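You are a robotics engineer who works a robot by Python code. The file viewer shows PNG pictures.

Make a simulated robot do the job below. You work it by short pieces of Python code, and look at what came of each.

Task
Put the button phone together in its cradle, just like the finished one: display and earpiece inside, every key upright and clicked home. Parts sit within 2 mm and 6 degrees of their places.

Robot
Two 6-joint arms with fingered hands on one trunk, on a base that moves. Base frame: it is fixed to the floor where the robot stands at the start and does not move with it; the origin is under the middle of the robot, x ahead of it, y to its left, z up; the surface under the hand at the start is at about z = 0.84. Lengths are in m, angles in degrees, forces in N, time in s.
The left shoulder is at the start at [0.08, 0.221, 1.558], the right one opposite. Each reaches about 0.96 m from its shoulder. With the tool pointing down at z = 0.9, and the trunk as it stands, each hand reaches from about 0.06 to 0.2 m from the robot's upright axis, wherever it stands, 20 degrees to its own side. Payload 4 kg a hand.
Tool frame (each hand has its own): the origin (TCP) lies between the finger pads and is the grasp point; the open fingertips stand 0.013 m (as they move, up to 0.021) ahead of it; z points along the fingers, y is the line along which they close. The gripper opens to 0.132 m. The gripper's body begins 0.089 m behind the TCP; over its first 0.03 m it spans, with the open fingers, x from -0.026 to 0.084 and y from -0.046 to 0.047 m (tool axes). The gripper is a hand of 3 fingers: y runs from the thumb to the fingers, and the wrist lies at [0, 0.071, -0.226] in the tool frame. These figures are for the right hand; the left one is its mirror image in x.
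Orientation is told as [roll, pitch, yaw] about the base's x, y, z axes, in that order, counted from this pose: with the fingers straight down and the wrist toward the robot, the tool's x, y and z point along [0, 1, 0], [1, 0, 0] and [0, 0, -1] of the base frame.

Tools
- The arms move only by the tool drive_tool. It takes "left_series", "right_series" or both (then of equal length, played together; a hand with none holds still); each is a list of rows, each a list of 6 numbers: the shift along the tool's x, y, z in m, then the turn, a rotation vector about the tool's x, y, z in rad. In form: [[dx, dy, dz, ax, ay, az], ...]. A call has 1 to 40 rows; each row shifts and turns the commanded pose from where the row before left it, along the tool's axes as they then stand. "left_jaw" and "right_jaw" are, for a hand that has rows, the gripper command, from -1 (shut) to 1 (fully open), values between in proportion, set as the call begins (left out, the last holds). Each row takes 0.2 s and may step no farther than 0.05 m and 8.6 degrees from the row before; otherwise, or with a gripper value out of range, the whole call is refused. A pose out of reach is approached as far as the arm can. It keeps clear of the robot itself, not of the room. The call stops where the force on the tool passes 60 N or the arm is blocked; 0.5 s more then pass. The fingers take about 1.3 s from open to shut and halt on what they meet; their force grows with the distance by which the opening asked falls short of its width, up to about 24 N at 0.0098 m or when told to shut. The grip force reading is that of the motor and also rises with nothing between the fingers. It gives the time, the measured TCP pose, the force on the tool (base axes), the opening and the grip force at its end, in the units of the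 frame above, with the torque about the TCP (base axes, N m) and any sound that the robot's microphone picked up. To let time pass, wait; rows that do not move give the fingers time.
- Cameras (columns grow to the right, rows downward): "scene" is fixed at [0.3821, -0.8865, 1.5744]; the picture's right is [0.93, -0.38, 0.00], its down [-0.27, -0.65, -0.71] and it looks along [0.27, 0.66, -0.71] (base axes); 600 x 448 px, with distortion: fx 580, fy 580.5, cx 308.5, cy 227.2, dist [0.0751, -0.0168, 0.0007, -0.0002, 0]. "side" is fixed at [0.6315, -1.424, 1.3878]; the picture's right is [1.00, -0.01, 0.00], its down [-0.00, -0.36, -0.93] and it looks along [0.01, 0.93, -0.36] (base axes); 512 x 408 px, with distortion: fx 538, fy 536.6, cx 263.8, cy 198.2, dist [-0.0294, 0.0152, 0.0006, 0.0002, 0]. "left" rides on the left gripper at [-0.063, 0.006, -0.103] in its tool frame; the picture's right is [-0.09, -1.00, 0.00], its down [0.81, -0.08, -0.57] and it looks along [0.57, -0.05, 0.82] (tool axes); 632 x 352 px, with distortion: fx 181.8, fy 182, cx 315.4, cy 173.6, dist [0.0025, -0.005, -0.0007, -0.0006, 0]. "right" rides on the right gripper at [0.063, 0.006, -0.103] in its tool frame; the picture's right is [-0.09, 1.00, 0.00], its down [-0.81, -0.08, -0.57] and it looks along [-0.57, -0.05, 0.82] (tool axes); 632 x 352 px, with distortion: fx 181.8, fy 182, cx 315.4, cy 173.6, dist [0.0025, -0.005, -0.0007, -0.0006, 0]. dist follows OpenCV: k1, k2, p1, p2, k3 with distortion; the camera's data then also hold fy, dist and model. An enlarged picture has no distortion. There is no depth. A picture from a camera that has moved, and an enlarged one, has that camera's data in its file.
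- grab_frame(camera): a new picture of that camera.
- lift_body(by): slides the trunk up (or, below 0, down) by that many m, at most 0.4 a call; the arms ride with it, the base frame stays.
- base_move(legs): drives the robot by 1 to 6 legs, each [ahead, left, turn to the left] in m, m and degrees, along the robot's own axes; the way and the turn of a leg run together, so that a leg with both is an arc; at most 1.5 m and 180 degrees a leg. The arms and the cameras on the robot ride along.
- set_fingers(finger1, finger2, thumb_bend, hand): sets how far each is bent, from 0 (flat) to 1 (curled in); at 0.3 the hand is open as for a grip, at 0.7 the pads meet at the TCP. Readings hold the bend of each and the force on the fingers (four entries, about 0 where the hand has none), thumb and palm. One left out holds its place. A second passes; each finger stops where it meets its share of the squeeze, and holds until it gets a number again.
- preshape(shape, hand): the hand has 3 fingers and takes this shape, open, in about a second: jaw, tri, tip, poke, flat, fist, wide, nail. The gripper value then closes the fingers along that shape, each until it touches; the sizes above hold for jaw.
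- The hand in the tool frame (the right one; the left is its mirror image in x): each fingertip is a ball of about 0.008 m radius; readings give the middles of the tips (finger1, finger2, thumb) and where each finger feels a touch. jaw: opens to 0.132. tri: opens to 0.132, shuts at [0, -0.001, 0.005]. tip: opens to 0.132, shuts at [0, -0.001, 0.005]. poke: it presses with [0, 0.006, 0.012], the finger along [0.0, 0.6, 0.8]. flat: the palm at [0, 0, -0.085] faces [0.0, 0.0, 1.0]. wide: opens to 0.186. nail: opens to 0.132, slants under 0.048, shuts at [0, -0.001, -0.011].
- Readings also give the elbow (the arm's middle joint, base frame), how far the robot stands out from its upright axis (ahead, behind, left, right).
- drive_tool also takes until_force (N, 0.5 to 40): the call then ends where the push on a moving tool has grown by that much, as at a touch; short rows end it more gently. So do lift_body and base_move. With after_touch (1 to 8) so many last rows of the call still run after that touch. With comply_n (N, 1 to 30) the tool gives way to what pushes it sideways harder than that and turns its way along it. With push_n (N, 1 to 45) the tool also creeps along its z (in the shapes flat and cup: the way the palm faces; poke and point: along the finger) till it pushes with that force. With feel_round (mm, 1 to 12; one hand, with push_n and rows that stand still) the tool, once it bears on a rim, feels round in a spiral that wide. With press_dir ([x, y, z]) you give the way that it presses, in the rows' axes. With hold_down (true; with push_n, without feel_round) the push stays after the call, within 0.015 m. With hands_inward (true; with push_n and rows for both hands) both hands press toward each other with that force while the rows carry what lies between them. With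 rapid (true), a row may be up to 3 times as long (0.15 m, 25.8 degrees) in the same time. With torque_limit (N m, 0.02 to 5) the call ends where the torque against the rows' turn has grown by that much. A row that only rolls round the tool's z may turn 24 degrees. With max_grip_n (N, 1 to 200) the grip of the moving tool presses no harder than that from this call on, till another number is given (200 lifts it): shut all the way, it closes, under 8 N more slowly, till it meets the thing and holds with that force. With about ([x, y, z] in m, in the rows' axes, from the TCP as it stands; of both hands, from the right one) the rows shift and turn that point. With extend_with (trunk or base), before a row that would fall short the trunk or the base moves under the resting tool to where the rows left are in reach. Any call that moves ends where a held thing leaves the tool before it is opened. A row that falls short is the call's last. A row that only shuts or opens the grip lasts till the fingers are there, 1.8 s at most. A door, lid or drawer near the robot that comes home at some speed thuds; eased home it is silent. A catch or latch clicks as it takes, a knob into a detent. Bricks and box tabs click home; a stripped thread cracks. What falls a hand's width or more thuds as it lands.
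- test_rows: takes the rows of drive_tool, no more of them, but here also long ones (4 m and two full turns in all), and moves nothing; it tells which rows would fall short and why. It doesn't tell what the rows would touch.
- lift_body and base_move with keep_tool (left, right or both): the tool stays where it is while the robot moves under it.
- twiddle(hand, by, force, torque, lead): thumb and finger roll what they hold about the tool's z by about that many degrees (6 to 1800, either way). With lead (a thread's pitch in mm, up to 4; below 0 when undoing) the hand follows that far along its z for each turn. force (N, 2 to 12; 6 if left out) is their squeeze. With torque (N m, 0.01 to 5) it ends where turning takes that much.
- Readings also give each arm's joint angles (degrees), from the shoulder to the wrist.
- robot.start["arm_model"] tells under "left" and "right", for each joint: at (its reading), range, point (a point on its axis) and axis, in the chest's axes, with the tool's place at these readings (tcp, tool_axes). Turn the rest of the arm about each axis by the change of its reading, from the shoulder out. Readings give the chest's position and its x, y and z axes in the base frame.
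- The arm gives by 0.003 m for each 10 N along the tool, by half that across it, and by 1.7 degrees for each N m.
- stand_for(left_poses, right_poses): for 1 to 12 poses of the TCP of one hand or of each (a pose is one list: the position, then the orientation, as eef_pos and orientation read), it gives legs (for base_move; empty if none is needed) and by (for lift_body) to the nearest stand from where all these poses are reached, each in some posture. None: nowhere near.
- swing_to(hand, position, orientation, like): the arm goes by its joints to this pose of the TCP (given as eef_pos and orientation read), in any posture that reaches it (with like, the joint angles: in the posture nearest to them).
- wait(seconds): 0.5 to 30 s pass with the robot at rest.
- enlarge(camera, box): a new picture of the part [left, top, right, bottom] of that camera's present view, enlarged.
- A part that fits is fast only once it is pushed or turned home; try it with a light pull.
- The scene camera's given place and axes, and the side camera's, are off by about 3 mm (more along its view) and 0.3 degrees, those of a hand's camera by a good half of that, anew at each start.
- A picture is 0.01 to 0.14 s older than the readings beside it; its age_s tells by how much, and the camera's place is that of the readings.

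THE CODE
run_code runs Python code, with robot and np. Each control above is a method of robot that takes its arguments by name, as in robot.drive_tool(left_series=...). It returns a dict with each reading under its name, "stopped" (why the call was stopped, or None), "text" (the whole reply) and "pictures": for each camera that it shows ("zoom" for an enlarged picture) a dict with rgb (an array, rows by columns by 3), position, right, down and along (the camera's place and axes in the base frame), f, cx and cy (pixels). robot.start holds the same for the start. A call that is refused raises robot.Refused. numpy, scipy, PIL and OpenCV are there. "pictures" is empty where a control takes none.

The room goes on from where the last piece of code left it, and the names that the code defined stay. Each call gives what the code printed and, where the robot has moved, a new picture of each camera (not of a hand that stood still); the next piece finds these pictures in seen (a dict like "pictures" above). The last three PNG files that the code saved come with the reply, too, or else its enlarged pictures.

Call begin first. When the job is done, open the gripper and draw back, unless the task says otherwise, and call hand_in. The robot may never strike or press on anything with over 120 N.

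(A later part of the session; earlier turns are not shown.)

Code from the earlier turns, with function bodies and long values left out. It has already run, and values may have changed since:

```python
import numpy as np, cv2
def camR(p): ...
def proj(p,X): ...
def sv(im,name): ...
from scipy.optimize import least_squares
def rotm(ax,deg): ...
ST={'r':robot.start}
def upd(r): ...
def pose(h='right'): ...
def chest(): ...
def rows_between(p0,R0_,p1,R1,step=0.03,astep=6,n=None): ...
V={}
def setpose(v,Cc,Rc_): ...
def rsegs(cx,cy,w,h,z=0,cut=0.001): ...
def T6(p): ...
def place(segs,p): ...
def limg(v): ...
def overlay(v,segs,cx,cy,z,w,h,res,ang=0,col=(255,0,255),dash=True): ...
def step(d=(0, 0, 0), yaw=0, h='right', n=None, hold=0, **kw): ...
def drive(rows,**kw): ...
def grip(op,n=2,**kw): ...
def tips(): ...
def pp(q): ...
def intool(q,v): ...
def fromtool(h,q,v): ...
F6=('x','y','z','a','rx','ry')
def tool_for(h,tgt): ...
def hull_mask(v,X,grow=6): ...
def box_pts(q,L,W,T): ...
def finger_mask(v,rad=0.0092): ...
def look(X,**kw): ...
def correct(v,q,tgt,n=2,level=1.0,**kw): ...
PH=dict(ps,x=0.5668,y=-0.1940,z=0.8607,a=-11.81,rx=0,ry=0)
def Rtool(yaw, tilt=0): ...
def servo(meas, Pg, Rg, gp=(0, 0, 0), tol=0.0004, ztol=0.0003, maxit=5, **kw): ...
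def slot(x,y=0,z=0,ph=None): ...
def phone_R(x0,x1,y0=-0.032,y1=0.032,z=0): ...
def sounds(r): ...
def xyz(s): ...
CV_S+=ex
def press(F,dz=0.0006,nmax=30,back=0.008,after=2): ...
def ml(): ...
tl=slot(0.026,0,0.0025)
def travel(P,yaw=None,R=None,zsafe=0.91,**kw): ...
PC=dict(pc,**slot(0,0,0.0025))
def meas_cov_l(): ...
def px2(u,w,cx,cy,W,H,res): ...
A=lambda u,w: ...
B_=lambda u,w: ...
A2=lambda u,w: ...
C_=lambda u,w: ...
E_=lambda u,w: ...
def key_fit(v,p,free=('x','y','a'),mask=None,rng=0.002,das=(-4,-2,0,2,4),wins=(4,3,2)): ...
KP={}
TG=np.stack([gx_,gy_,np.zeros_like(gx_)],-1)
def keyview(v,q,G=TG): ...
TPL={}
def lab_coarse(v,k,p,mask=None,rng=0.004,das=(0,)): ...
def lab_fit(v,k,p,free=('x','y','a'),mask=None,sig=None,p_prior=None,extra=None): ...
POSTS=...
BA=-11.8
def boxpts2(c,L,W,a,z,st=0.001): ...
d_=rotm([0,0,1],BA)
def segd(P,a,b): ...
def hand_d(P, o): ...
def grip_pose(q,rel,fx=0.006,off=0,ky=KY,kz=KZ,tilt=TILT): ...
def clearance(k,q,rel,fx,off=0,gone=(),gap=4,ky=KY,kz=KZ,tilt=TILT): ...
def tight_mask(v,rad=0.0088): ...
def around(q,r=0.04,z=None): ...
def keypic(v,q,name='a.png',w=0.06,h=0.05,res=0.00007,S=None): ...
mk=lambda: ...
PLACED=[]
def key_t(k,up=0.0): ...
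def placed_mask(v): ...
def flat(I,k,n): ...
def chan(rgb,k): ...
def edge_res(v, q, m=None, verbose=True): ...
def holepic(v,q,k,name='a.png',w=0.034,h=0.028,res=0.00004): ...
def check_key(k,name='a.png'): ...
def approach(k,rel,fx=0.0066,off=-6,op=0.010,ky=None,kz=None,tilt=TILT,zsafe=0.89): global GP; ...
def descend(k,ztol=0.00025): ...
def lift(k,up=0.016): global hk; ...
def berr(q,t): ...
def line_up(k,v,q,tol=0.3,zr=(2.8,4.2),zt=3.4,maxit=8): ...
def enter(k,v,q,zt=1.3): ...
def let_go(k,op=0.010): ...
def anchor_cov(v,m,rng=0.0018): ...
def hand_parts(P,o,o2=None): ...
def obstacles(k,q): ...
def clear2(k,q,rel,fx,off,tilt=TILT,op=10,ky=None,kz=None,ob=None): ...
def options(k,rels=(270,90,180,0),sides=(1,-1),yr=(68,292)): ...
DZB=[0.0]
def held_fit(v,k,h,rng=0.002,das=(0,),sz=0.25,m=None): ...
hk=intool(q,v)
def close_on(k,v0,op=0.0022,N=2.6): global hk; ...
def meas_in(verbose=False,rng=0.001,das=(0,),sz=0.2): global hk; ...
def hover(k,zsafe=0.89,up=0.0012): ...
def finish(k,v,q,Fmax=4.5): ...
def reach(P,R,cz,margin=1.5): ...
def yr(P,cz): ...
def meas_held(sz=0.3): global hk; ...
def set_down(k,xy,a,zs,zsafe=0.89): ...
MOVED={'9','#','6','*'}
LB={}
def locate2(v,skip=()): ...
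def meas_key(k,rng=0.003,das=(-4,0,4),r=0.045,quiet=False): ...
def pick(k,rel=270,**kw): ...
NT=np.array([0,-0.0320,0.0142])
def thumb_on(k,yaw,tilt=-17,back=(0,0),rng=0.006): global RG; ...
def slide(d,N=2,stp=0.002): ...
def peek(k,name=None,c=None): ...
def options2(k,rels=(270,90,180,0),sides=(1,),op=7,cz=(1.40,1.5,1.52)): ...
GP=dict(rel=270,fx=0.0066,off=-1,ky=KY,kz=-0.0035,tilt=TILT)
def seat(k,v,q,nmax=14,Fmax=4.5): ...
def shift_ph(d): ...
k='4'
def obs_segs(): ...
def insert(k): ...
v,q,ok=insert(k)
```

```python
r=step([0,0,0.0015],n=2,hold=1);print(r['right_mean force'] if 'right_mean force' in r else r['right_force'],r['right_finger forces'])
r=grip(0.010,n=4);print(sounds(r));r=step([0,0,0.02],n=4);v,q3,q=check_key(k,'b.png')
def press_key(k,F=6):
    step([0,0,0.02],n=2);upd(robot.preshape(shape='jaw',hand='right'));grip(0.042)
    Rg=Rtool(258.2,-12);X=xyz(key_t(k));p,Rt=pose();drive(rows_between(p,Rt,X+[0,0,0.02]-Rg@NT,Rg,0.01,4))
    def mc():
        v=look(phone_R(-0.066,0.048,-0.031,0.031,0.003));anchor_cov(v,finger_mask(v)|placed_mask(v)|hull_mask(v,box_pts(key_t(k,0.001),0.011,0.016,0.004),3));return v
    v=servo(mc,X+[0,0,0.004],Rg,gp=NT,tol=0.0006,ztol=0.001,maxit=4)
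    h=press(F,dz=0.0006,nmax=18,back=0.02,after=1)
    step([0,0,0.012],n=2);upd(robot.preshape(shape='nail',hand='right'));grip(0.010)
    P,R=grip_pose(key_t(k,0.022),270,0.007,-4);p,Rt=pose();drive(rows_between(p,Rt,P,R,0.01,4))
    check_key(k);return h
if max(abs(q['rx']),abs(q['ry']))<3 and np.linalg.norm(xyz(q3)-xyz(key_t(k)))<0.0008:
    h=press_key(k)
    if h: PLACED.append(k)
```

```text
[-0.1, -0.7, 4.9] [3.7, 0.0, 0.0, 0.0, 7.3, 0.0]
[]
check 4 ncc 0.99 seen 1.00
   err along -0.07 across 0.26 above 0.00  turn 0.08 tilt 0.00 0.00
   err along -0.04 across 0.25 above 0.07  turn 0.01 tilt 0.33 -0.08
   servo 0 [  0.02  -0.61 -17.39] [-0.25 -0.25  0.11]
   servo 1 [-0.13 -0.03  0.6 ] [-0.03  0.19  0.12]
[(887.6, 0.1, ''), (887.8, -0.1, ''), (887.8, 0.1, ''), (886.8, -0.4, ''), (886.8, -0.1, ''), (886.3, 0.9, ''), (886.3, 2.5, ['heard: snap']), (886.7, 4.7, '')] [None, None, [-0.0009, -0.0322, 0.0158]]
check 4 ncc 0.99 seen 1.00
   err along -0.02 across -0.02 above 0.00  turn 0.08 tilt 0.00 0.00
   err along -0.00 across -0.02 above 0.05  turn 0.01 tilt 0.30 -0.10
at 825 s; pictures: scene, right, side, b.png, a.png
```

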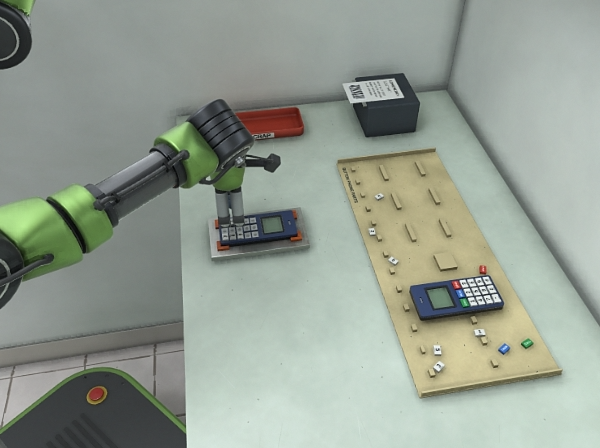

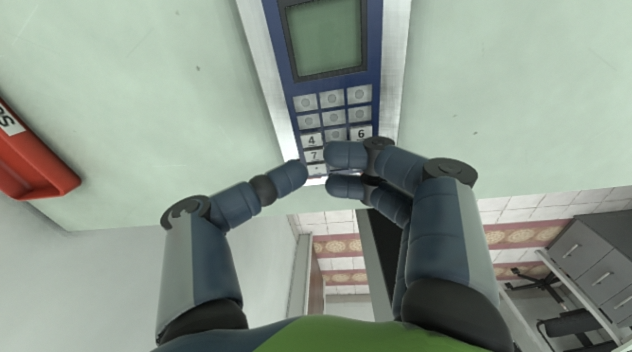

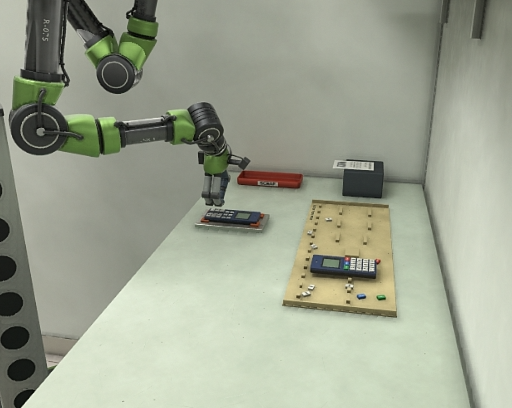

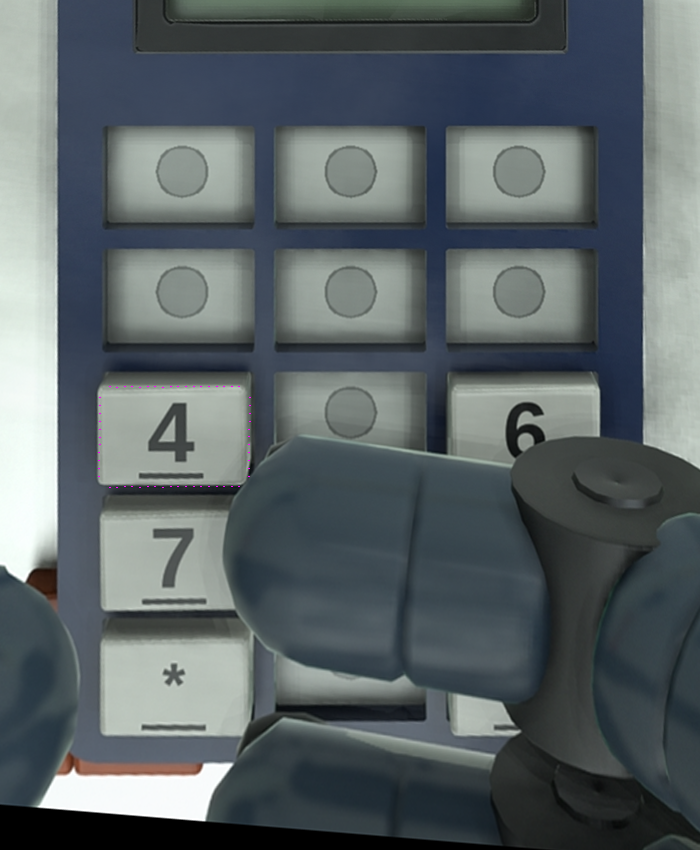

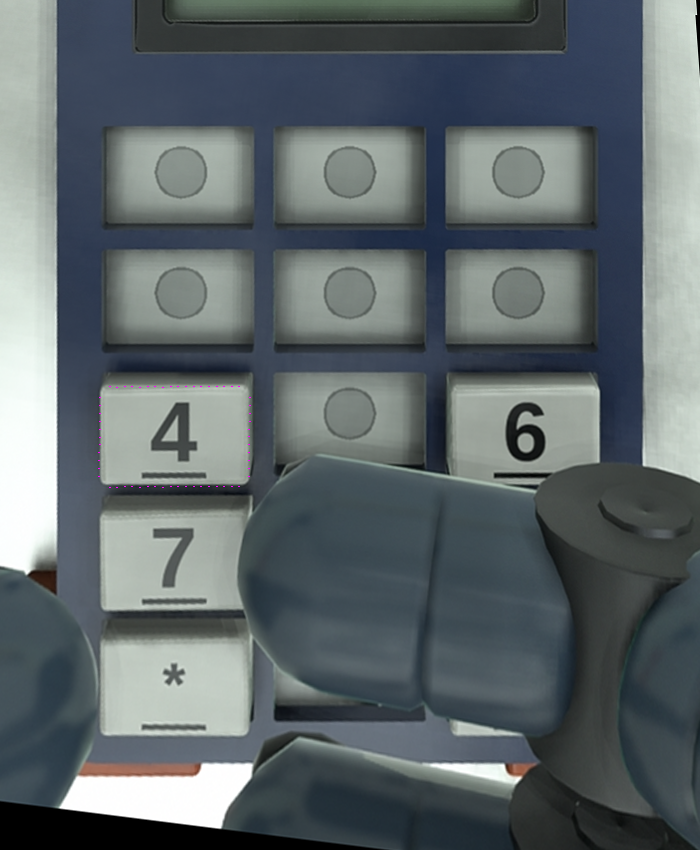

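```python
TZ=0.8446
def set_down(k,xy=(0.665,-0.34),a=8,zsafe=0.89):
    tg=dict(x=xy[0],y=xy[1],z=TZ+0.012,a=a,rx=0,ry=0);P,R=tool_for(hk,tg);travel(P,R=R,zsafe=zsafe)
    v,q=meas_held();correct(v,q,dict(tg,z=TZ+0.004),n=3);v,q=meas_held(0.1);r=correct(v,q,dict(tg,z=TZ+0.0009),n=2,level=0)
    for i in range(4):
        r=upd(robot.wait(seconds=0.5));f=r['right_mean force'];v,q=meas_held(0.1);print('  z %.2f tilt %.1f %.1f'%((q['z']-TZ)*1000,q['rx'],q['ry']),f,r['right_finger forces'])
        if f[2]>0.8: step([0,0,0.001],n=1)
        elif q['z']-TZ>0.0016: step([0,0,-0.0007],n=1)
        else: break
    r=grip(0.012,n=5);s=sounds(r);r=step([0,0,0.018],n=4,hold=1);print(s+sounds(r))
    g0=dict(tg,z=TZ);v=look(around(g0,0.03));m=tight_mask(v);q,s=lab_coarse(v,k,g0,m,0.008,range(-20,21,4));q=lab_fit(v,k,q,mask=m);q6=lab_fit(v,k,q,F6,mask=m)
    print('lies at',pp(q),'ncc %.2f'%s,'| z %.2f tilt %.1f %.1f'%((q6['z']-TZ)*1000,q6['rx'],q6['ry']));keypic(v,q,'b.png',res=0.0001)
    if s<0.85: raise RuntimeError('key not seen lying')
    KP[k]=q;return v,q
k='CALL';LB['CALL']=LB['MENU']=LB['END']=-0.0002
v,q=pick(k,90,off=-7,kz=-0.0036)
v,q=set_down(k)
```

```text
key CALL ncc 0.98 seen 1.00 res 0.016 xy 861.34 -556.48 a 101.0 in tool [ 6.96 -1.71 18.9 ] map 0 label dz -0.16
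   [map 0 dz -0.12]   servo 0 [  1.15  -0.16 -17.99] [-0.33 -0.37  0.1 ]
   [map 0 dz -0.05]   servo 1 [ 0.19  0.06 -0.85] [ 0.27 -0.19  0.26]
   [map 0 dz -0.05]   servo 0 [ 0.19  0.05 -5.35] [ 0.27 -0.19  0.26]
   [map 0 dz 0.65]   servo 1 [-0.   -0.29 -0.47] [ 0.01  0.41 -0.37]
   [map 0 dz 0.97]   servo 2 [ 0.06 -0.45  0.48] [-0.18 -0.19  0.15]
   [map 0 dz 0.26]   servo 3 [-0.34  0.73 -0.14] [0.3  0.02 0.29]
   [map 0 dz 0.43]   servo 4 [-0.26 -0.64 -0.3 ] [-0.02  0.2  -0.35]
   key CALL ncc 0.60 seen 1.00 res 0.061 xy 861.46 -554.52 a 100.9 in tool [ 6.19 -1.7  -3.5 ] map 0 label dz 0.70
   servo 5 [ 0.16 -1.54 -0.12] [-0.26 -0.31  0.14]
   [map 0 dz 0.35]   servo 6 [-0.13  1.04  0.63] [-0.08  0.08 -0.22]
   forces [0.0, 0.0, 0.0, 0.0, 0.1, 0.1] None
closed 0.0024 [3.2, 0.0, 0.1, 0.0, 4.2, 0.1] [[0.0075, 0.0065, -0.0031], None, [0.0046, -0.0079, -0.0026]] [0.35, -0.04, 1.28] [[0.0126, -0.0096], [0.0065, -0.0121], [-0.0102, -0.0122]]
   ncc 0.94 x=860.62 y=-556.87 z=849.00 a=106.39 rx=0.04 ry=-0.91 n=0.89 med=0.07 [ 5.88 -0.6  -4.07] label depth bias -0.48
lifted 0.0019 [2.8, 0.0, 0.1, 0.0, 3.0, 0.1] [[0.0065, 0.0066, -0.0033], None, [0.0045, -0.0089, -0.001]] []
   in hand [ 5.98 -0.35 -3.95] x=859.45 y=-556.50 z=864.76 a=106.82 rx=1.75 ry=2.46 n=0.85 med=0.07
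  z 1.18 tilt -0.0 -0.3 [0.43, -0.18, 2.95] [3.4, 0.1, 0.0, 0.0, 3.5, 0.0]
  z 1.27 tilt -0.1 -0.3 [0.17, 0.22, 0.28] [2.8, 0.0, 0.0, 0.0, 2.8, 0.1]
[]
lies at x=664.53 y=-340.82 z=844.60 a=7.43 rx=0.00 ry=0.00 n=1.00 med=0.02 ncc 0.98 | z 0.24 tilt -0.0 -0.2
at 864 s; pictures: scene, right, side, a.png, b.png
```

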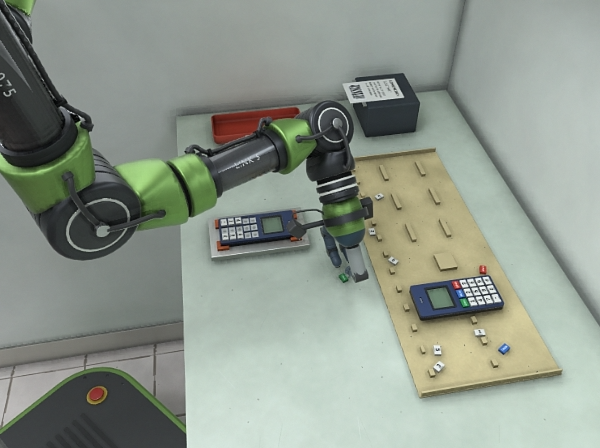

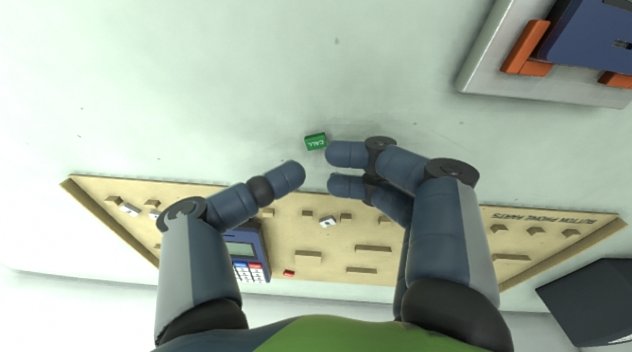

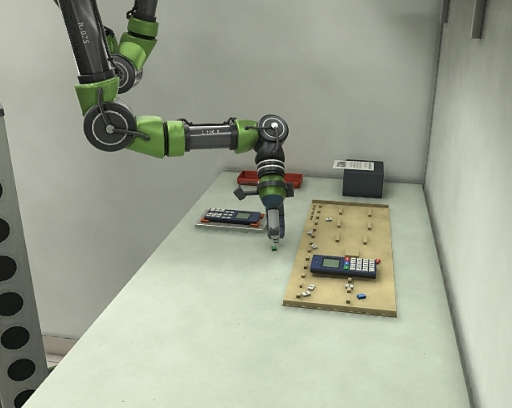

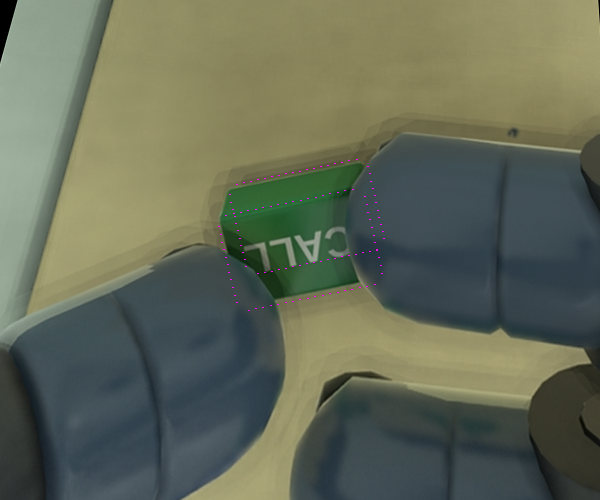

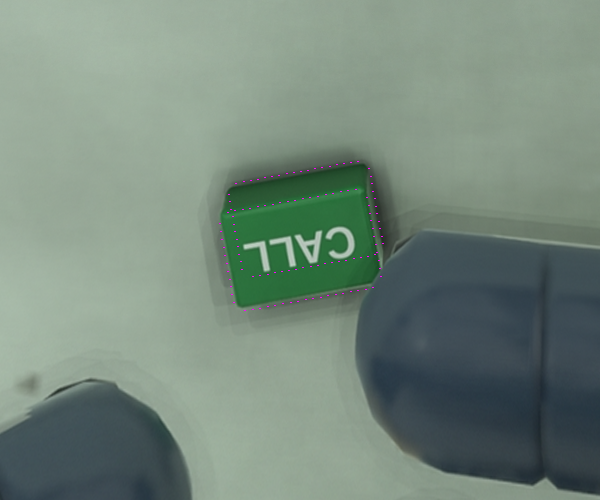

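```python
TZ=0.8453;KP[k]['z']=0.8450
def descend(k,ztol=0.0003):
    P,R=grip_pose(KP[k],**GP)
    def mk():
        v=meas_key(k,0.003,(0,),quiet=True)
        if v.get('bad'): keypic(v,v['q']);raise RuntimeError('key lost from sight')
        return v
    v=servo(mk,P+[0,0,0.0045],R,tol=0.001,ztol=0.0012,maxit=2,until_force=3)
    v=servo(mk,P,R,tol=0.0007,ztol=ztol,maxit=8,until_force=3)
    print('   forces',ST['r']['right_finger forces'],ST['r'].get('right_touch'));return v
v,q=pick(k,270,off=-7,kz=-0.0035)
v,q,ok=insert(k)
```

```text
key CALL ncc 0.98 seen 1.00 res 0.018 xy 664.78 -340.8 a 7.5 in tool [ 7.37 -1.39 20.84] map 0 label dz 0.40
   [map 0 dz 0.41]   servo 0 [  0.75   1.12 -19.81] [-0.42 -0.12  0.37]
   [map 0 dz 0.85]   servo 1 [-0.24 -0.25 -0.03] [ 0.15  0.12 -0.03]
   [map 0 dz 0.84]   servo 0 [-0.24 -0.25 -4.53] [ 0.15  0.12 -0.03]
   [map 0 dz 1.04]   servo 1 [ 0.19 -0.9  -0.58] [ 0.19  0.07 -0.02]
   [map 0 dz -0.17]   servo 2 [-0.29  0.09  0.79] [ 0.14  0.15 -0.06]
   [map 0 dz 0.27]   servo 3 [ 0.03  0.   -0.31] [ 0.24  0.16 -0.05]
   [map 0 dz 0.30]   servo 4 [ 0.15 -0.11 -0.3 ] [ 0.19  0.2  -0.05]
   [map 0 dz -0.04]   servo 5 [ 0.1  -0.14  0.5 ] [ 0.25  0.16 -0.08]
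   [map 0 dz 0.55]   servo 6 [-0.22  0.69 -0.32] [ 0.19  0.19 -0.05]
   [map 0 dz 1.77]   servo 7 [-0.63 -0.05  0.13] [ 0.19  0.14 -0.08]
   forces [0.1, 0.1, 0.0, 0.0, 0.1, 0.0] None
closed 0.0021 [3.8, 0.0, 0.0, 0.1, 4.1, 0.0] [[0.0071, 0.006, -0.002], None, [0.0042, -0.009, -0.0023]] [0.07, 0.11, 1.05] [[0.011, -0.0094], [0.0068, -0.0105], [-0.0106, -0.012]]
   ncc 0.93 x=664.65 y=-340.60 z=845.00 a=9.89 rx=-0.48 ry=-0.84 n=0.86 med=0.09 [ 5.86 -1.53 -3.42] label depth bias 0.08
lifted 0.0017 [3.4, 0.1, 0.1, 0.0, 3.5, 0.1] [[0.0074, 0.0054, -0.0017], None, [0.0049, -0.0092, -0.0024]] []
   in hand [ 5.88 -1.53 -3.4 ] x=663.86 y=-339.90 z=861.33 a=9.85 rx=-1.14 ry=-1.80 n=0.85 med=0.10
   held [ 5.76 -1.64 -3.08] zl -0.08 ncc 0.92 res 0.078 cover 335 0.22
   err along -0.50 across 0.91 above 15.21  turn 0.28 tilt -0.39 -0.53
   !! doubtful cover fit 313 0.28 [ 0.41  0.14 -0.14]
   held [ 5.82 -0.93 -2.99] zl -0.21   err along 0.21 across -1.44 above 6.64  turn -0.43 tilt 4.46 1.93
   !! doubtful cover fit 337 0.29 [0.18 0.24 0.06]
   held [ 5.81 -0.92 -2.97] zl -0.03   err along 0.83 across 0.68 above 7.20  turn -0.08 tilt 0.39 -0.83
   held [ 5.6  -1.33 -3.05] zl 0.12   err along -1.26 across 0.37 above 3.11  turn -0.21 tilt -2.88 -1.45
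[-1.12386555  0.08912706  3.11998853] [3.2, 0.1, 0.1, 0.0, 3.3, 0.0] [0.2, -0.7, -111.1]
   held [ 5.64 -1.34 -3.08] zl 0.04   err along -0.47 across -0.31 above 3.43  turn 0.28 tilt -2.96 -1.69
   !! doubtful cover fit 328 0.23 [-0.56  0.21 -0.17]
   held [ 5.65 -1.33 -3.09] zl 0.02   err along -0.28 across 0.04 above 3.74  turn -0.01 tilt -3.26 -1.62
   !! doubtful cover fit 309 0.27 [-0.22  0.53  0.34]
   held [ 5.66 -1.32 -3.08] zl -0.03   err along -0.25 across 0.58 above 1.51  turn -0.13 tilt -3.13 -1.63
    [-1.1, 0.1, 0.2] [3.4, 0.0, 0.0, 0.1, 3.1, 0.0] []
   !! doubtful cover fit 304 0.26 [-0.2   0.52  0.43]
   held [ 5.64 -1.24 -3.09] zl 0.02   err along -0.27 across 0.57 above 0.93  turn -0.15 tilt -3.12 -1.52
      [-0.14, -0.74, 0.13] [] [3.4, 0.0, 0.0, 0.0, 2.7, 0.0]
   !! doubtful cover fit 304 0.23 [-0.23  0.55  0.47]
   held [ 5.63 -1.2  -3.09] zl 0.00   err along -0.25 across 0.57 above 0.89  turn -0.16 tilt -2.97 -1.46
      [-0.2, -0.98, 0.42] [] [3.4, 0.0, 0.0, 0.0, 2.5, 0.0]
   !! doubtful cover fit 306 0.25 [-0.81  0.62 -0.36]
   held [ 5.63 -1.17 -3.11] zl 0.05   err along 0.23 across 0.34 above 0.05  turn -0.20 tilt -2.89 -0.34
      [-0.14, -0.75, 0.53] [] [3.2, 0.1, 0.1, 0.0, 3.7, 0.0]
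   !! doubtful cover fit 308 0.24 [-0.85  0.67 -0.4 ]
   held [ 5.64 -1.06 -3.15] zl 0.09   err along 0.21 across 0.47 above -0.08  turn -0.24 tilt -2.36 0.23
      [0.34, -0.45, 2.07] [] [3.6, 0.0, 0.0, 0.1, 4.0, 0.1]
   !! doubtful cover fit 286 0.22 [-0.14 -0.22 -0.56]
   held [ 5.64 -0.59 -3.27] zl 0.30   err along -0.04 across 0.05 above -0.40  turn -0.32 tilt -0.39 0.90
      [-0.53, -0.87, 2.07] ['heard: snap'] [4.0, 0.3, 0.0, 0.1, 4.4, 0.0]
released []
check CALL ncc 0.99 seen 1.00
   err along 0.10 across 0.00 above 0.00  turn 0.03 tilt 0.00 0.00
   err along 0.15 across -0.01 above 0.09  turn -0.03 tilt 0.23 0.35
at 904 s; pictures: scene, right, side, a.png
```

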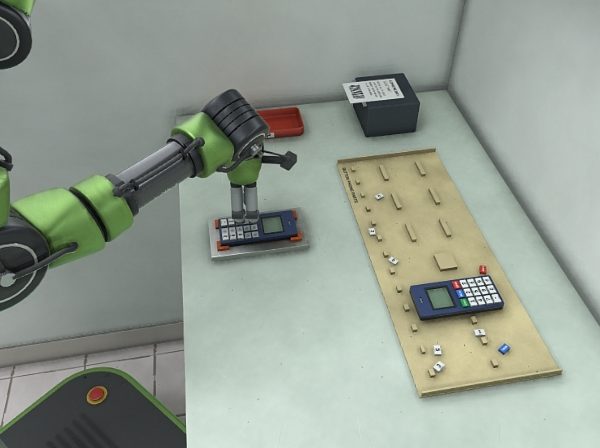

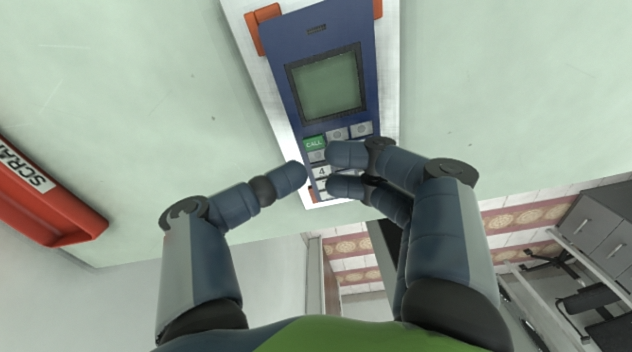

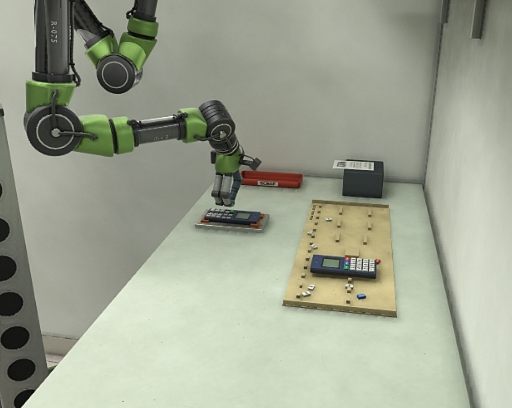

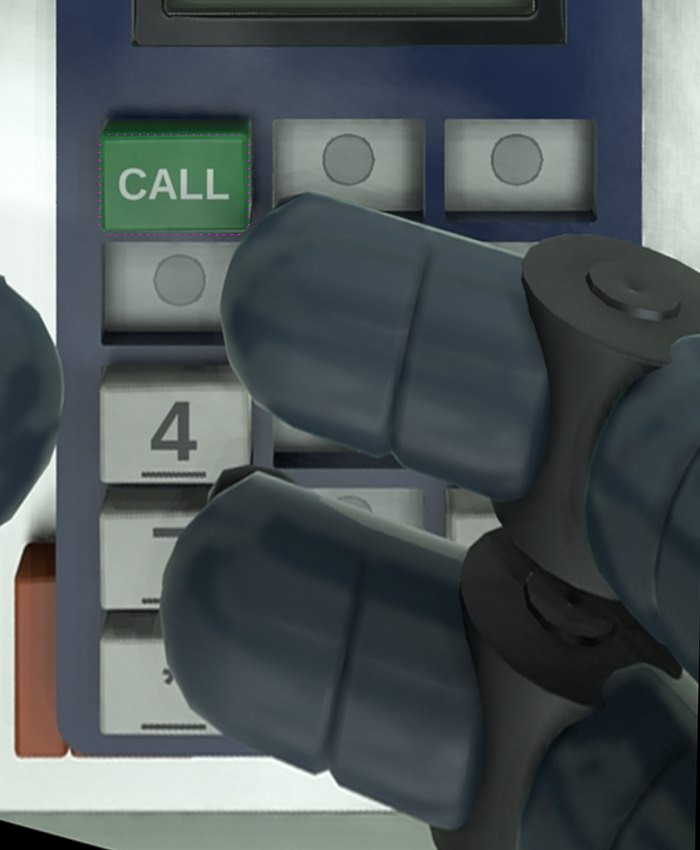

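```python
c=slot(0.01,0,0.0025)
sv(overlay(v,v['S']+place(rsegs(0,0,0.038,0.032,0,0.002),dict(tl)),c['x'],c['y'],c['z'],0.08,0.125,0.0001,ang=PH['a']-90),'a.png')
print(len(CV_S),[ (np.round(s*1000,1).tolist()) for s in CV_S[:4]],[ (np.round(s*1000,1).tolist()) for s in CV_S[-12:]],pp(PC),pp(PH))
import inspect
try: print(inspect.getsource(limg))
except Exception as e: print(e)
```

```text
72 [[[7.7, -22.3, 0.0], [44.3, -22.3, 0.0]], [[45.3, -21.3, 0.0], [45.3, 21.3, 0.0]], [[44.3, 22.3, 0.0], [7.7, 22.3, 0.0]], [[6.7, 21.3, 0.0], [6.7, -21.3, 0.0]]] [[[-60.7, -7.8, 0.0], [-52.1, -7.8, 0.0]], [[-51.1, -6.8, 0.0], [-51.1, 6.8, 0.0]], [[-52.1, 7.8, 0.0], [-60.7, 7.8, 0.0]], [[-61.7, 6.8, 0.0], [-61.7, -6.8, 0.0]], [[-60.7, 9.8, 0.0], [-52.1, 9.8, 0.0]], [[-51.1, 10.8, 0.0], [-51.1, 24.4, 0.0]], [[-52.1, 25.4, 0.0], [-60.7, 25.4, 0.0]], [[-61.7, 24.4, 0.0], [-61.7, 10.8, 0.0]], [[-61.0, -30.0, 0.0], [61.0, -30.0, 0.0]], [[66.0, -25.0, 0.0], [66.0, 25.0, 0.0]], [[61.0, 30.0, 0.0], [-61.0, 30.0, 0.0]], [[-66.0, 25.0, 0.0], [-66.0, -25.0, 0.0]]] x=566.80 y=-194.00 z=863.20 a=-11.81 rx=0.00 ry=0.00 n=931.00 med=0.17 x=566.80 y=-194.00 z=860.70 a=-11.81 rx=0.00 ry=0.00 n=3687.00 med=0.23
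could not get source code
at 904 s; pictures: a.png
```

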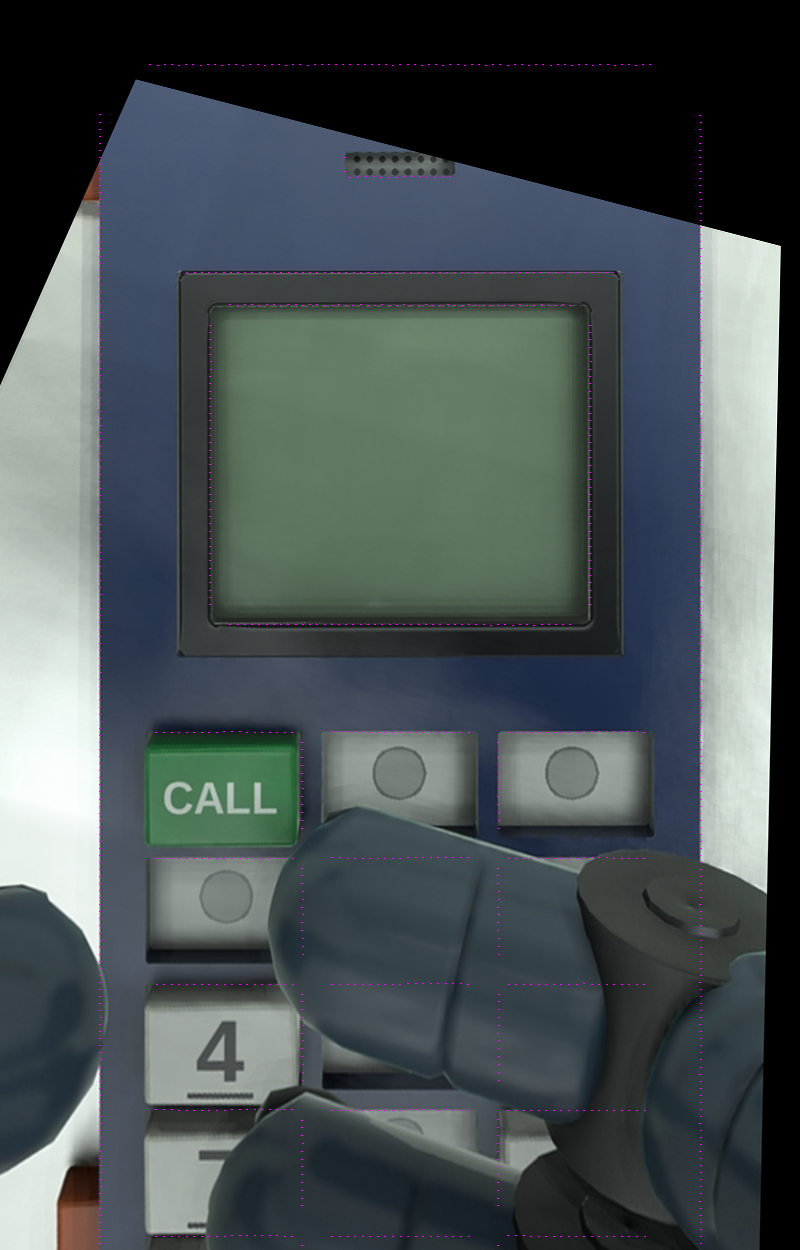

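```python
anchor_edges=anchor_cov
def anchor_cov(v,m,rng=0.0018,lm=None):
    import io,contextlib
    with contextlib.redirect_stdout(io.StringIO()): a=anchor_edges(v,m,rng)
    lm=tight_mask(v)|(v['hm'] if 'hm' in v else 0) if lm is None else lm;U=[];X=[];H,W=lm.shape
    for j in PLACED:
        t=key_t(j);u=np.round(proj(v,TG[TPL[j][1]][::40]@T6(t)[0].T+xyz(t))).astype(int)
        if (u<3).any() or (u>=[W-3,H-3]).any() or (lm[u[:,1],u[:,0]]>0).mean()>0.3: continue
        w=lab_fit(v,j,t,('x','y'),mask=lm)
        if w['med']<0.1 and np.linalg.norm(xyz(w)-xyz(t))<0.0009: U.append(proj(v,xyz(w)[None])[0]);X.append(xyz(t))
    a['labs']=len(U)
    if U:
        U=np.array(U);X=np.array(X);C0_,R0c=v['position'].copy(),camR(v).T;c=xyz(PC)
        def f(x):
            Rz=rotm([0,0,1],x[3]);setpose(v,c+Rz@(C0_-c)+x[:3]*1e-3,Rz@R0c)
            return np.r_[(proj(v,X)-U).ravel()/0.4,x/[0.2,0.2,0.25,0.08]]
        x=least_squares(f,np.zeros(4),loss='soft_l1').x;f(x);a['fix']=x.round(2)
    if (a['med']>0.35 or a['n']<120) and len(U)<2: print('   !! doubtful cover fit',a['n'],round(a['med'],2),len(U))
    return a
def meas_in(verbose=False,rng=0.001,das=(0,),sz=0.2):
    global hk
    v=look(phone_R(-0.066,0.048,-0.031,0.031,0.003));fm=tight_mask(v)
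    q=held_fit(v,k,hk,rng,das,sz,fm);h=intool(q,v);v['hm']=hull_mask(v,box_pts(q,0.010,0.015,0.0055),4)
    a=anchor_cov(v,v['hm']|finger_mask(v)|placed_mask(v))
    q=fromtool(h,q,v);ok=q['ncc']>0.7 and q['med']<0.16
    if ok: hk=h
    print('   held',(h[0]*1000).round(2),'L%d'%a['labs'],end='')
    if verbose or not ok: print(' ncc %.2f res %.3f'%(q['ncc'],q['med']),'cover',a['n'],round(a['med'],2),a.get('fix'))
    if not ok: keypic(v,q);raise RuntimeError('key not seen in the hand')
    return v,q
v,q3,q=check_key('CALL',None)
for j in ('3','5','1'): options2(j,rels=(270,90,0),sides=(1,-1) if j=='1' else (1,),cz=(1.40,1.508,1.58))
for off in (-7,-3,1,5):
    P,R=grip_pose(KP['3'],270,0.0072,off,-0.0025,-0.0033);print(off,clear2('3',KP['3'],270,0.0072,off,2.4,op=7,ky=-0.0025,kz=-0.0033),[(lambda s:None if s is None else (int(s[0][3]),int(s[0][5])))(reach(P+[0,0,dz],R,chest()[0][2],-5)) for dz in (0,0.02,0.04)])
```

```text
check CALL ncc 0.98 seen 1.00
   err along 0.02 across 0.00 above 0.00  turn 0.03 tilt 0.00 0.00
   err along 0.05 across -0.01 above 0.07  turn -0.03 tilt 0.24 0.40
3
   rel 270 yaw 24 fx 0.0077 off 1 tilt 2.4 [(-0.2, 'post11', 'th'), (0.4, 'key5', 'f1')] [1.508]
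   rel 90 yaw 204 fx 0.0066 off 1 tilt 0.5 [(-1.8, 'post11', 'f1'), (-0.7, 'lip', 'f1')] [1.4, 1.508, 1.58]
   rel 0 yaw 93 fx 0.0077 off -20 tilt 0.5 [(0.4, 'key5', 'f2'), (0.8, 'post10', 'f1')] [1.4, 1.508, 1.58]
5
   rel 270 yaw 247 fx 0.0055 off 1 tilt 0.5 [(1.0, 'key3', 'f1'), (1.4, 'post11', 'f2')] [1.4, 1.508, 1.58]
   rel 90 yaw 51 fx 0.0066 off -15 tilt 0.5 [(0.6, 'phone', 'f1'), (1.8, 'key3', 'th')] [1.508]
1
   rel 90 yaw 159 fx 0.0055 off -3 tilt 2.4 [(-2.2, 'phone', 'f2'), (1.1, 'post12', 'f2')] [1.508, 1.58]
   rel 90 yaw 177 fx -0.0055 off 15 tilt 2.4 [(0.7, 'post13', 'th'), (8.9, 'post12', 'f2')] [1.4, 1.508, 1.58]
   rel 0 yaw 62 fx 0.0055 off -10 tilt 0.5 [(-8.1, 'phone', 'f1'), (-1.3, 'post12', 'f1')] [1.4]
   rel 0 yaw 77 fx -0.0055 off 5 tilt 2.4 [(-8.3, 'phone', 'f2'), (-1.0, 'post13', 'th')] [1.4, 1.508]
-7 [(-0.6, 'post11', 'th'), (1.3, 'key5', 'f1')] [(36, -106), (44, -111), (50, -115)]
-3 [(-0.2, 'post11', 'th'), (0.1, 'key5', 'f1')] [(38, -105), (45, -110), (51, -114)]
1 [(0.0, 'key5', 'f1'), (-0.0, 'post11', 'th')] [(39, -105), (47, -109), (53, -113)]
5 [(-0.2, 'key5', 'f1'), (0.5, 'post11', 'th')] [(41, -104), (48, -108), (54, -112)]
at 904 s; pictures: 3927_zoom.png, 3928_zoom.png, 3929_zoom.png
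```

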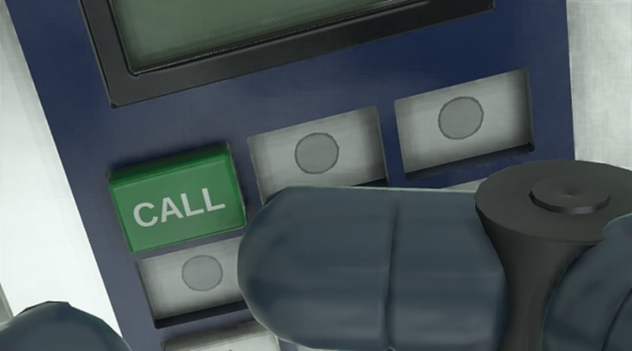

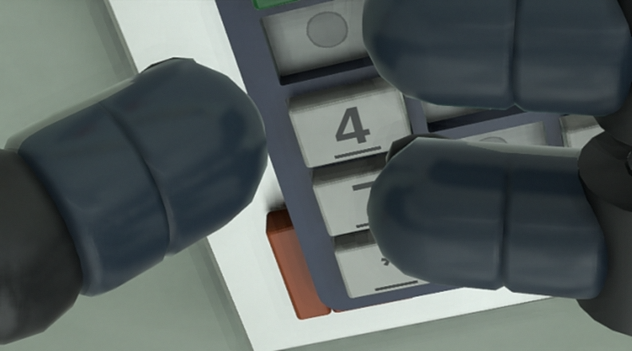

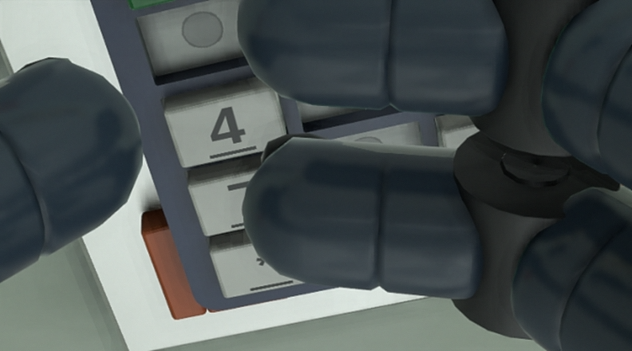

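```python
k='5'
for off,tilt in ((1,1.0),(-2,1.0),(-2,2.4)): print(clear2(k,KP[k],270,0.006,off,tilt,op=7,ky=-0.0015,kz=-0.0031))
v,q=pick(k,270,fx=0.0062,off=-1,tilt=1.2,op=0.007,ky=-0.0015,kz=-0.0031)
DZB[0]+=0.00015
v,q=hover(k,up=0.0013);print(berr(q,key_t(k)),ST['r']['right_finger forces'],ST['r'].get('right_touch'),ST['r']['right_orientation'],tips());holepic(v,q,k,'b.png',w=0.05)
```

```text
[(1.1, 'key3', 'f1'), (1.5, 'post11', 'f2')]
[(0.5, 'key3', 'f1'), (1.6, 'post10', 'f2')]
[(0.4, 'key3', 'f1'), (0.8, 'post11', 'f2')]
   key 5 ncc 0.99 seen 1.00 res 0.017 xy 732.92 -518.56 a -24.0 in tool [ 5.49 -0.87 23.27] map 15 label dz 0.10
   [map 18 dz -0.04]   servo 0 [ -0.63   0.12 -21.97] [ 0.36  0.11 -0.33]
   [map 1 dz 0.14]   servo 1 [-0.09  0.1   0.05] [-0.17 -0.09  0.22]
   [map 1 dz 0.08]   servo 0 [-0.09  0.1  -4.45] [-0.17 -0.09  0.22]
   [map 9 dz 0.07]   servo 1 [ 0.38 -0.36 -0.01] [-0.15 -0.05  0.18]
   forces [0.2, 0.0, 0.0, 0.0, 0.1, 0.0] None
closed 0.0 [0.0, 2.6, 0.1, 0.0, 0.0, 0.0] [None, [-0.0163, 0.004, -0.0033], None] [-0.46, -0.68, 0.14] [[0.006, -0.0117], [0.0091, -0.0096], [-0.0059, -0.0127]]
   ncc 0.59 x=737.05 y=-518.37 z=849.00 a=-28.74 rx=27.36 ry=-13.53 n=0.56 med=1.05 [10.35 -3.27 -2.86] label depth bias -10.68
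Traceback (most recent call last):
  File "code176", line 3, in <module>
    v,q=pick(k,270,fx=0.0062,off=-1,tilt=1.2,op=0.007,ky=-0.0015,kz=-0.0031)
        ~~~~^^^^^^^^^^^^^^^^^^^^^^^^^^^^^^^^^^^^^^^^^^^^^^^^^^^^^^^^^^^^^^^^
  File "code156", line 36, in pick
    if not ok: keypic(v,q);raise RuntimeError('grip doubtful')
                           ^^^^^^^^^^^^^^^^^^^^^^^^^^^^^^^^^^^
RuntimeError: grip doubtful
at 912 s; pictures: scene, right, side, a.png
```

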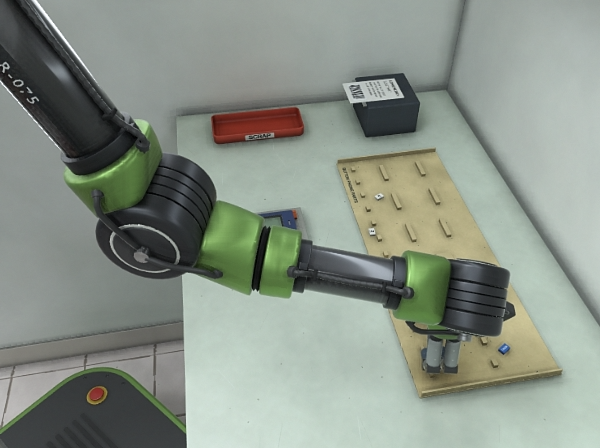

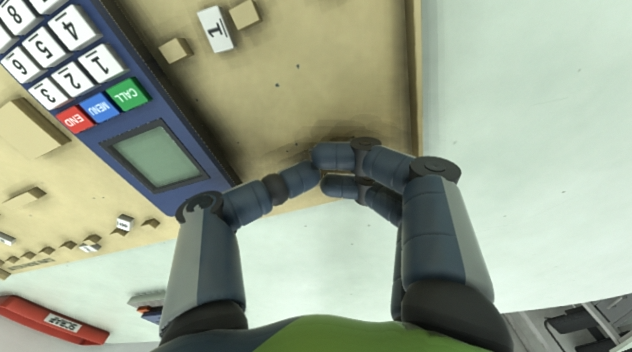

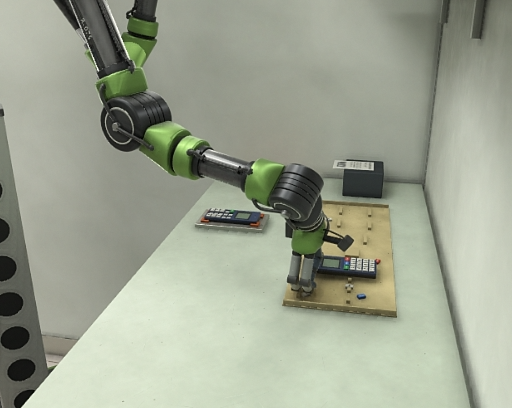

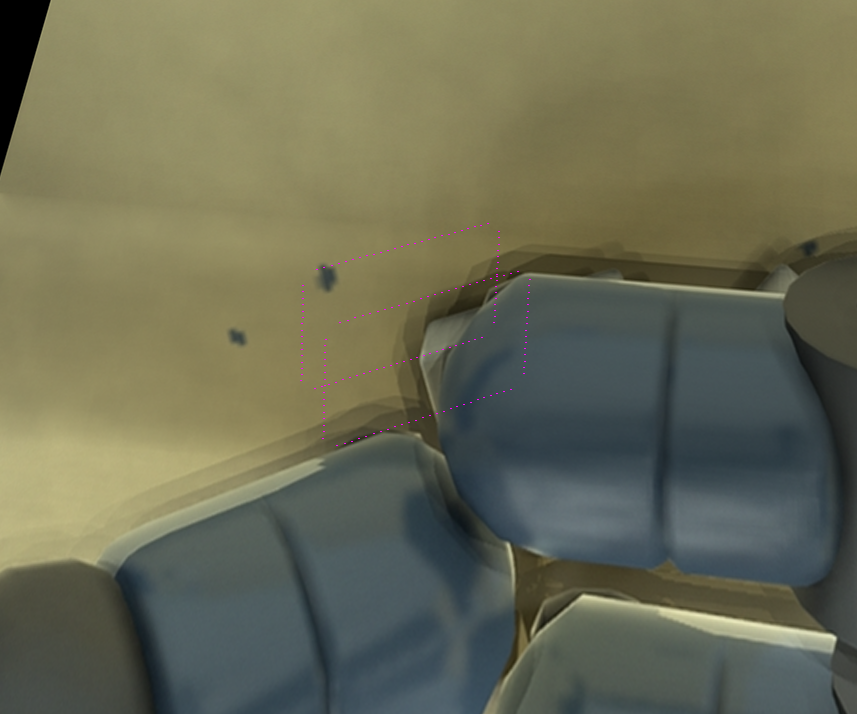

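```python
r=step([0,0,0.006],n=4);r=step([0,0,0.02],n=3);print(sounds(r));grip(0.012)
v=meas_key('5',0.012,range(-24,25,4));keypic(v,v['q']);MOVED.add('5')
w=dict(v);q3_,s=lab_coarse(v,'3',KP['3'],v['m'],0.004,(-6,0,6));print(s,pp(q3_),pp(KP['3']))
```

```text
[]
   key 5 ncc 0.99 seen 0.89 res 0.015 xy 730.63 -525.29 a -8.9 in tool [ 6.82  5.56 22.38] map 12 label dz -0.11
0.9857754512806665 x=721.02 y=-542.53 z=849.00 a=113.23 rx=0.00 ry=0.00 n=1.00 med=0.01 x=720.93 y=-542.57 z=849.00 a=113.23 rx=0.00 ry=0.00 n=1.00 med=0.01
at 916 s; pictures: scene, right, side, a.png
```

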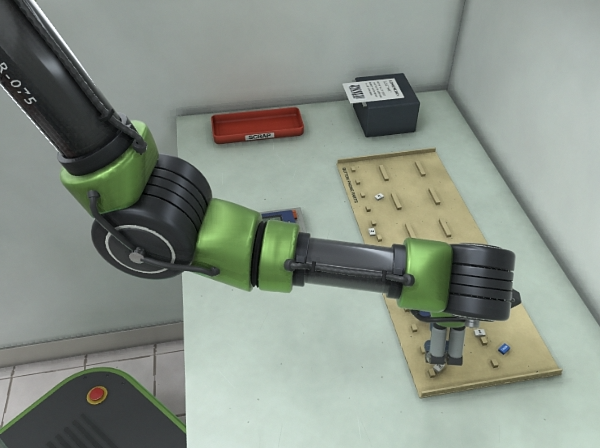

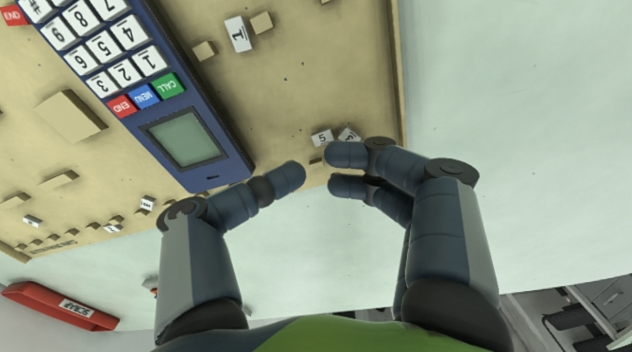

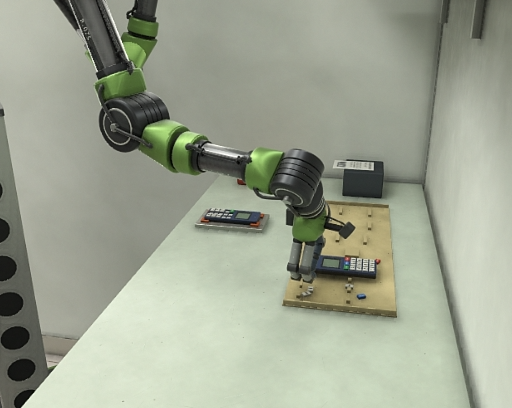

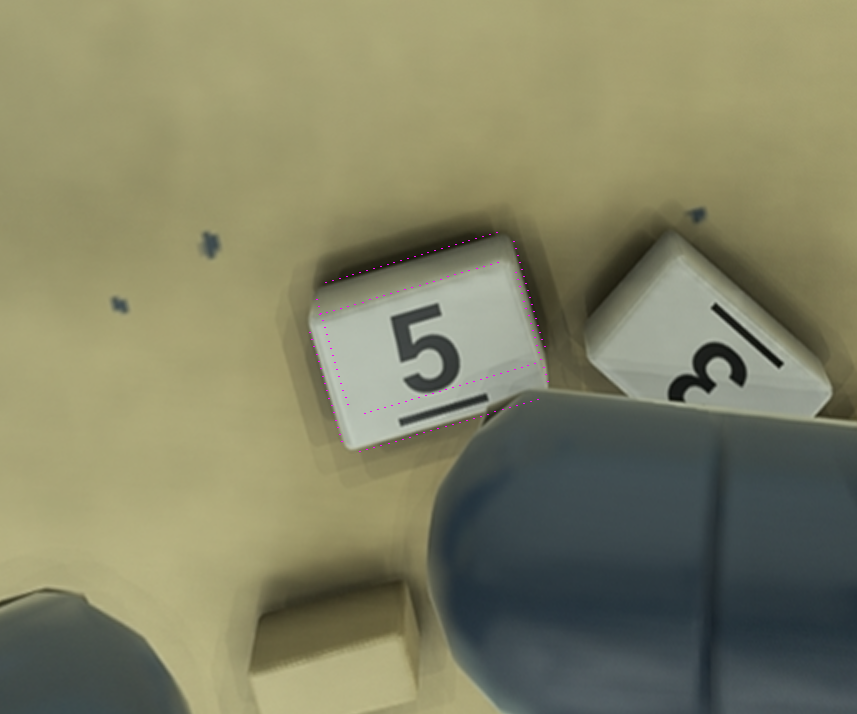

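```python
for j in ('5','3'): options2(j,sides=(1,-1),cz=(1.40,1.508,1.53))
```

```text
5
   rel 270 yaw 254 fx 0.0066 off -7 tilt 0.5 [(-0.5, 'key3', 'f1'), (-0.5, 'post11', 'f2')] [1.4, 1.508, 1.53]
   rel 270 yaw 268 fx -0.0066 off 7 tilt 0.5 [(-0.7, 'key3', 'f2'), (7.5, 'post11', 'f2')] [1.508, 1.53]
   rel 90 yaw 82 fx 0.0066 off 1 tilt 2.4 [(2.5, 'key3', 'th'), (3.0, 'post9', 'f1')] [1.4, 1.508, 1.53]
   rel 90 yaw 88 fx -0.0066 off 7 tilt 0.5 [(-2.2, 'post10', 'f1'), (-1.0, 'key3', 'th')] [1.4, 1.508, 1.53]
   rel 180 yaw 151 fx 0.0055 off -20 tilt 0.5 [(1.6, 'post10', 'f2'), (3.8, 'key3', 'f1')] [1.4, 1.508, 1.53]
   rel 180 yaw 181 fx -0.0066 off 10 tilt 0.5 [(-0.7, 'key3', 'f1'), (-0.4, 'post10', 'f2')] [1.4, 1.508, 1.53]
   rel 0 yaw 11 fx -0.0055 off 20 tilt 2.4 [(1.8, 'post10', 'th'), (8.4, 'key3', 'th')] [1.53]
3
   rel 270 yaw 24 fx 0.0066 off 1 tilt 0.5 [(-0.7, 'key5', 'f1'), (-0.6, 'post11', 'th')] [1.508, 1.53]
   rel 270 yaw 30 fx -0.0066 off 7 tilt 2.4 [(-1.0, 'post11', 'th'), (-0.7, 'key5', 'f1')] [1.508, 1.53]
   rel 90 yaw 204 fx 0.0066 off 1 tilt 0.5 [(-1.8, 'post11', 'f1'), (-1.0, 'key5', 'th')] [1.4, 1.508, 1.53]
   rel 90 yaw 210 fx -0.0066 off 7 tilt 0.5 [(-2.2, 'lip', 'f1'), (-2.2, 'post11', 'f2')] [1.4, 1.508, 1.53]
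   rel 180 yaw 288 fx 0.0066 off -5 tilt 0.5 [(-2.0, 'lip', 'f2'), (-0.2, 'post11', 'f2')] [1.508, 1.53]
   rel 180 yaw 298 fx -0.0066 off 5 tilt 0.5 [(-1.7, 'lip', 'f2'), (-0.9, 'key5', 'th')] [1.508, 1.53]
   rel 0 yaw 93 fx 0.0066 off -20 tilt 2.4 [(-0.2, 'key5', 'f2'), (-0.0, 'post10', 'f1')] [1.4, 1.508, 1.53]
   rel 0 yaw 118 fx -0.0077 off 5 tilt 2.4 [(-0.5, 'post11', 'f1'), (-0.1, 'key5', 'f2')] [1.4, 1.508, 1.53]
at 916 s; pictures: none, as the robot has not moved
```

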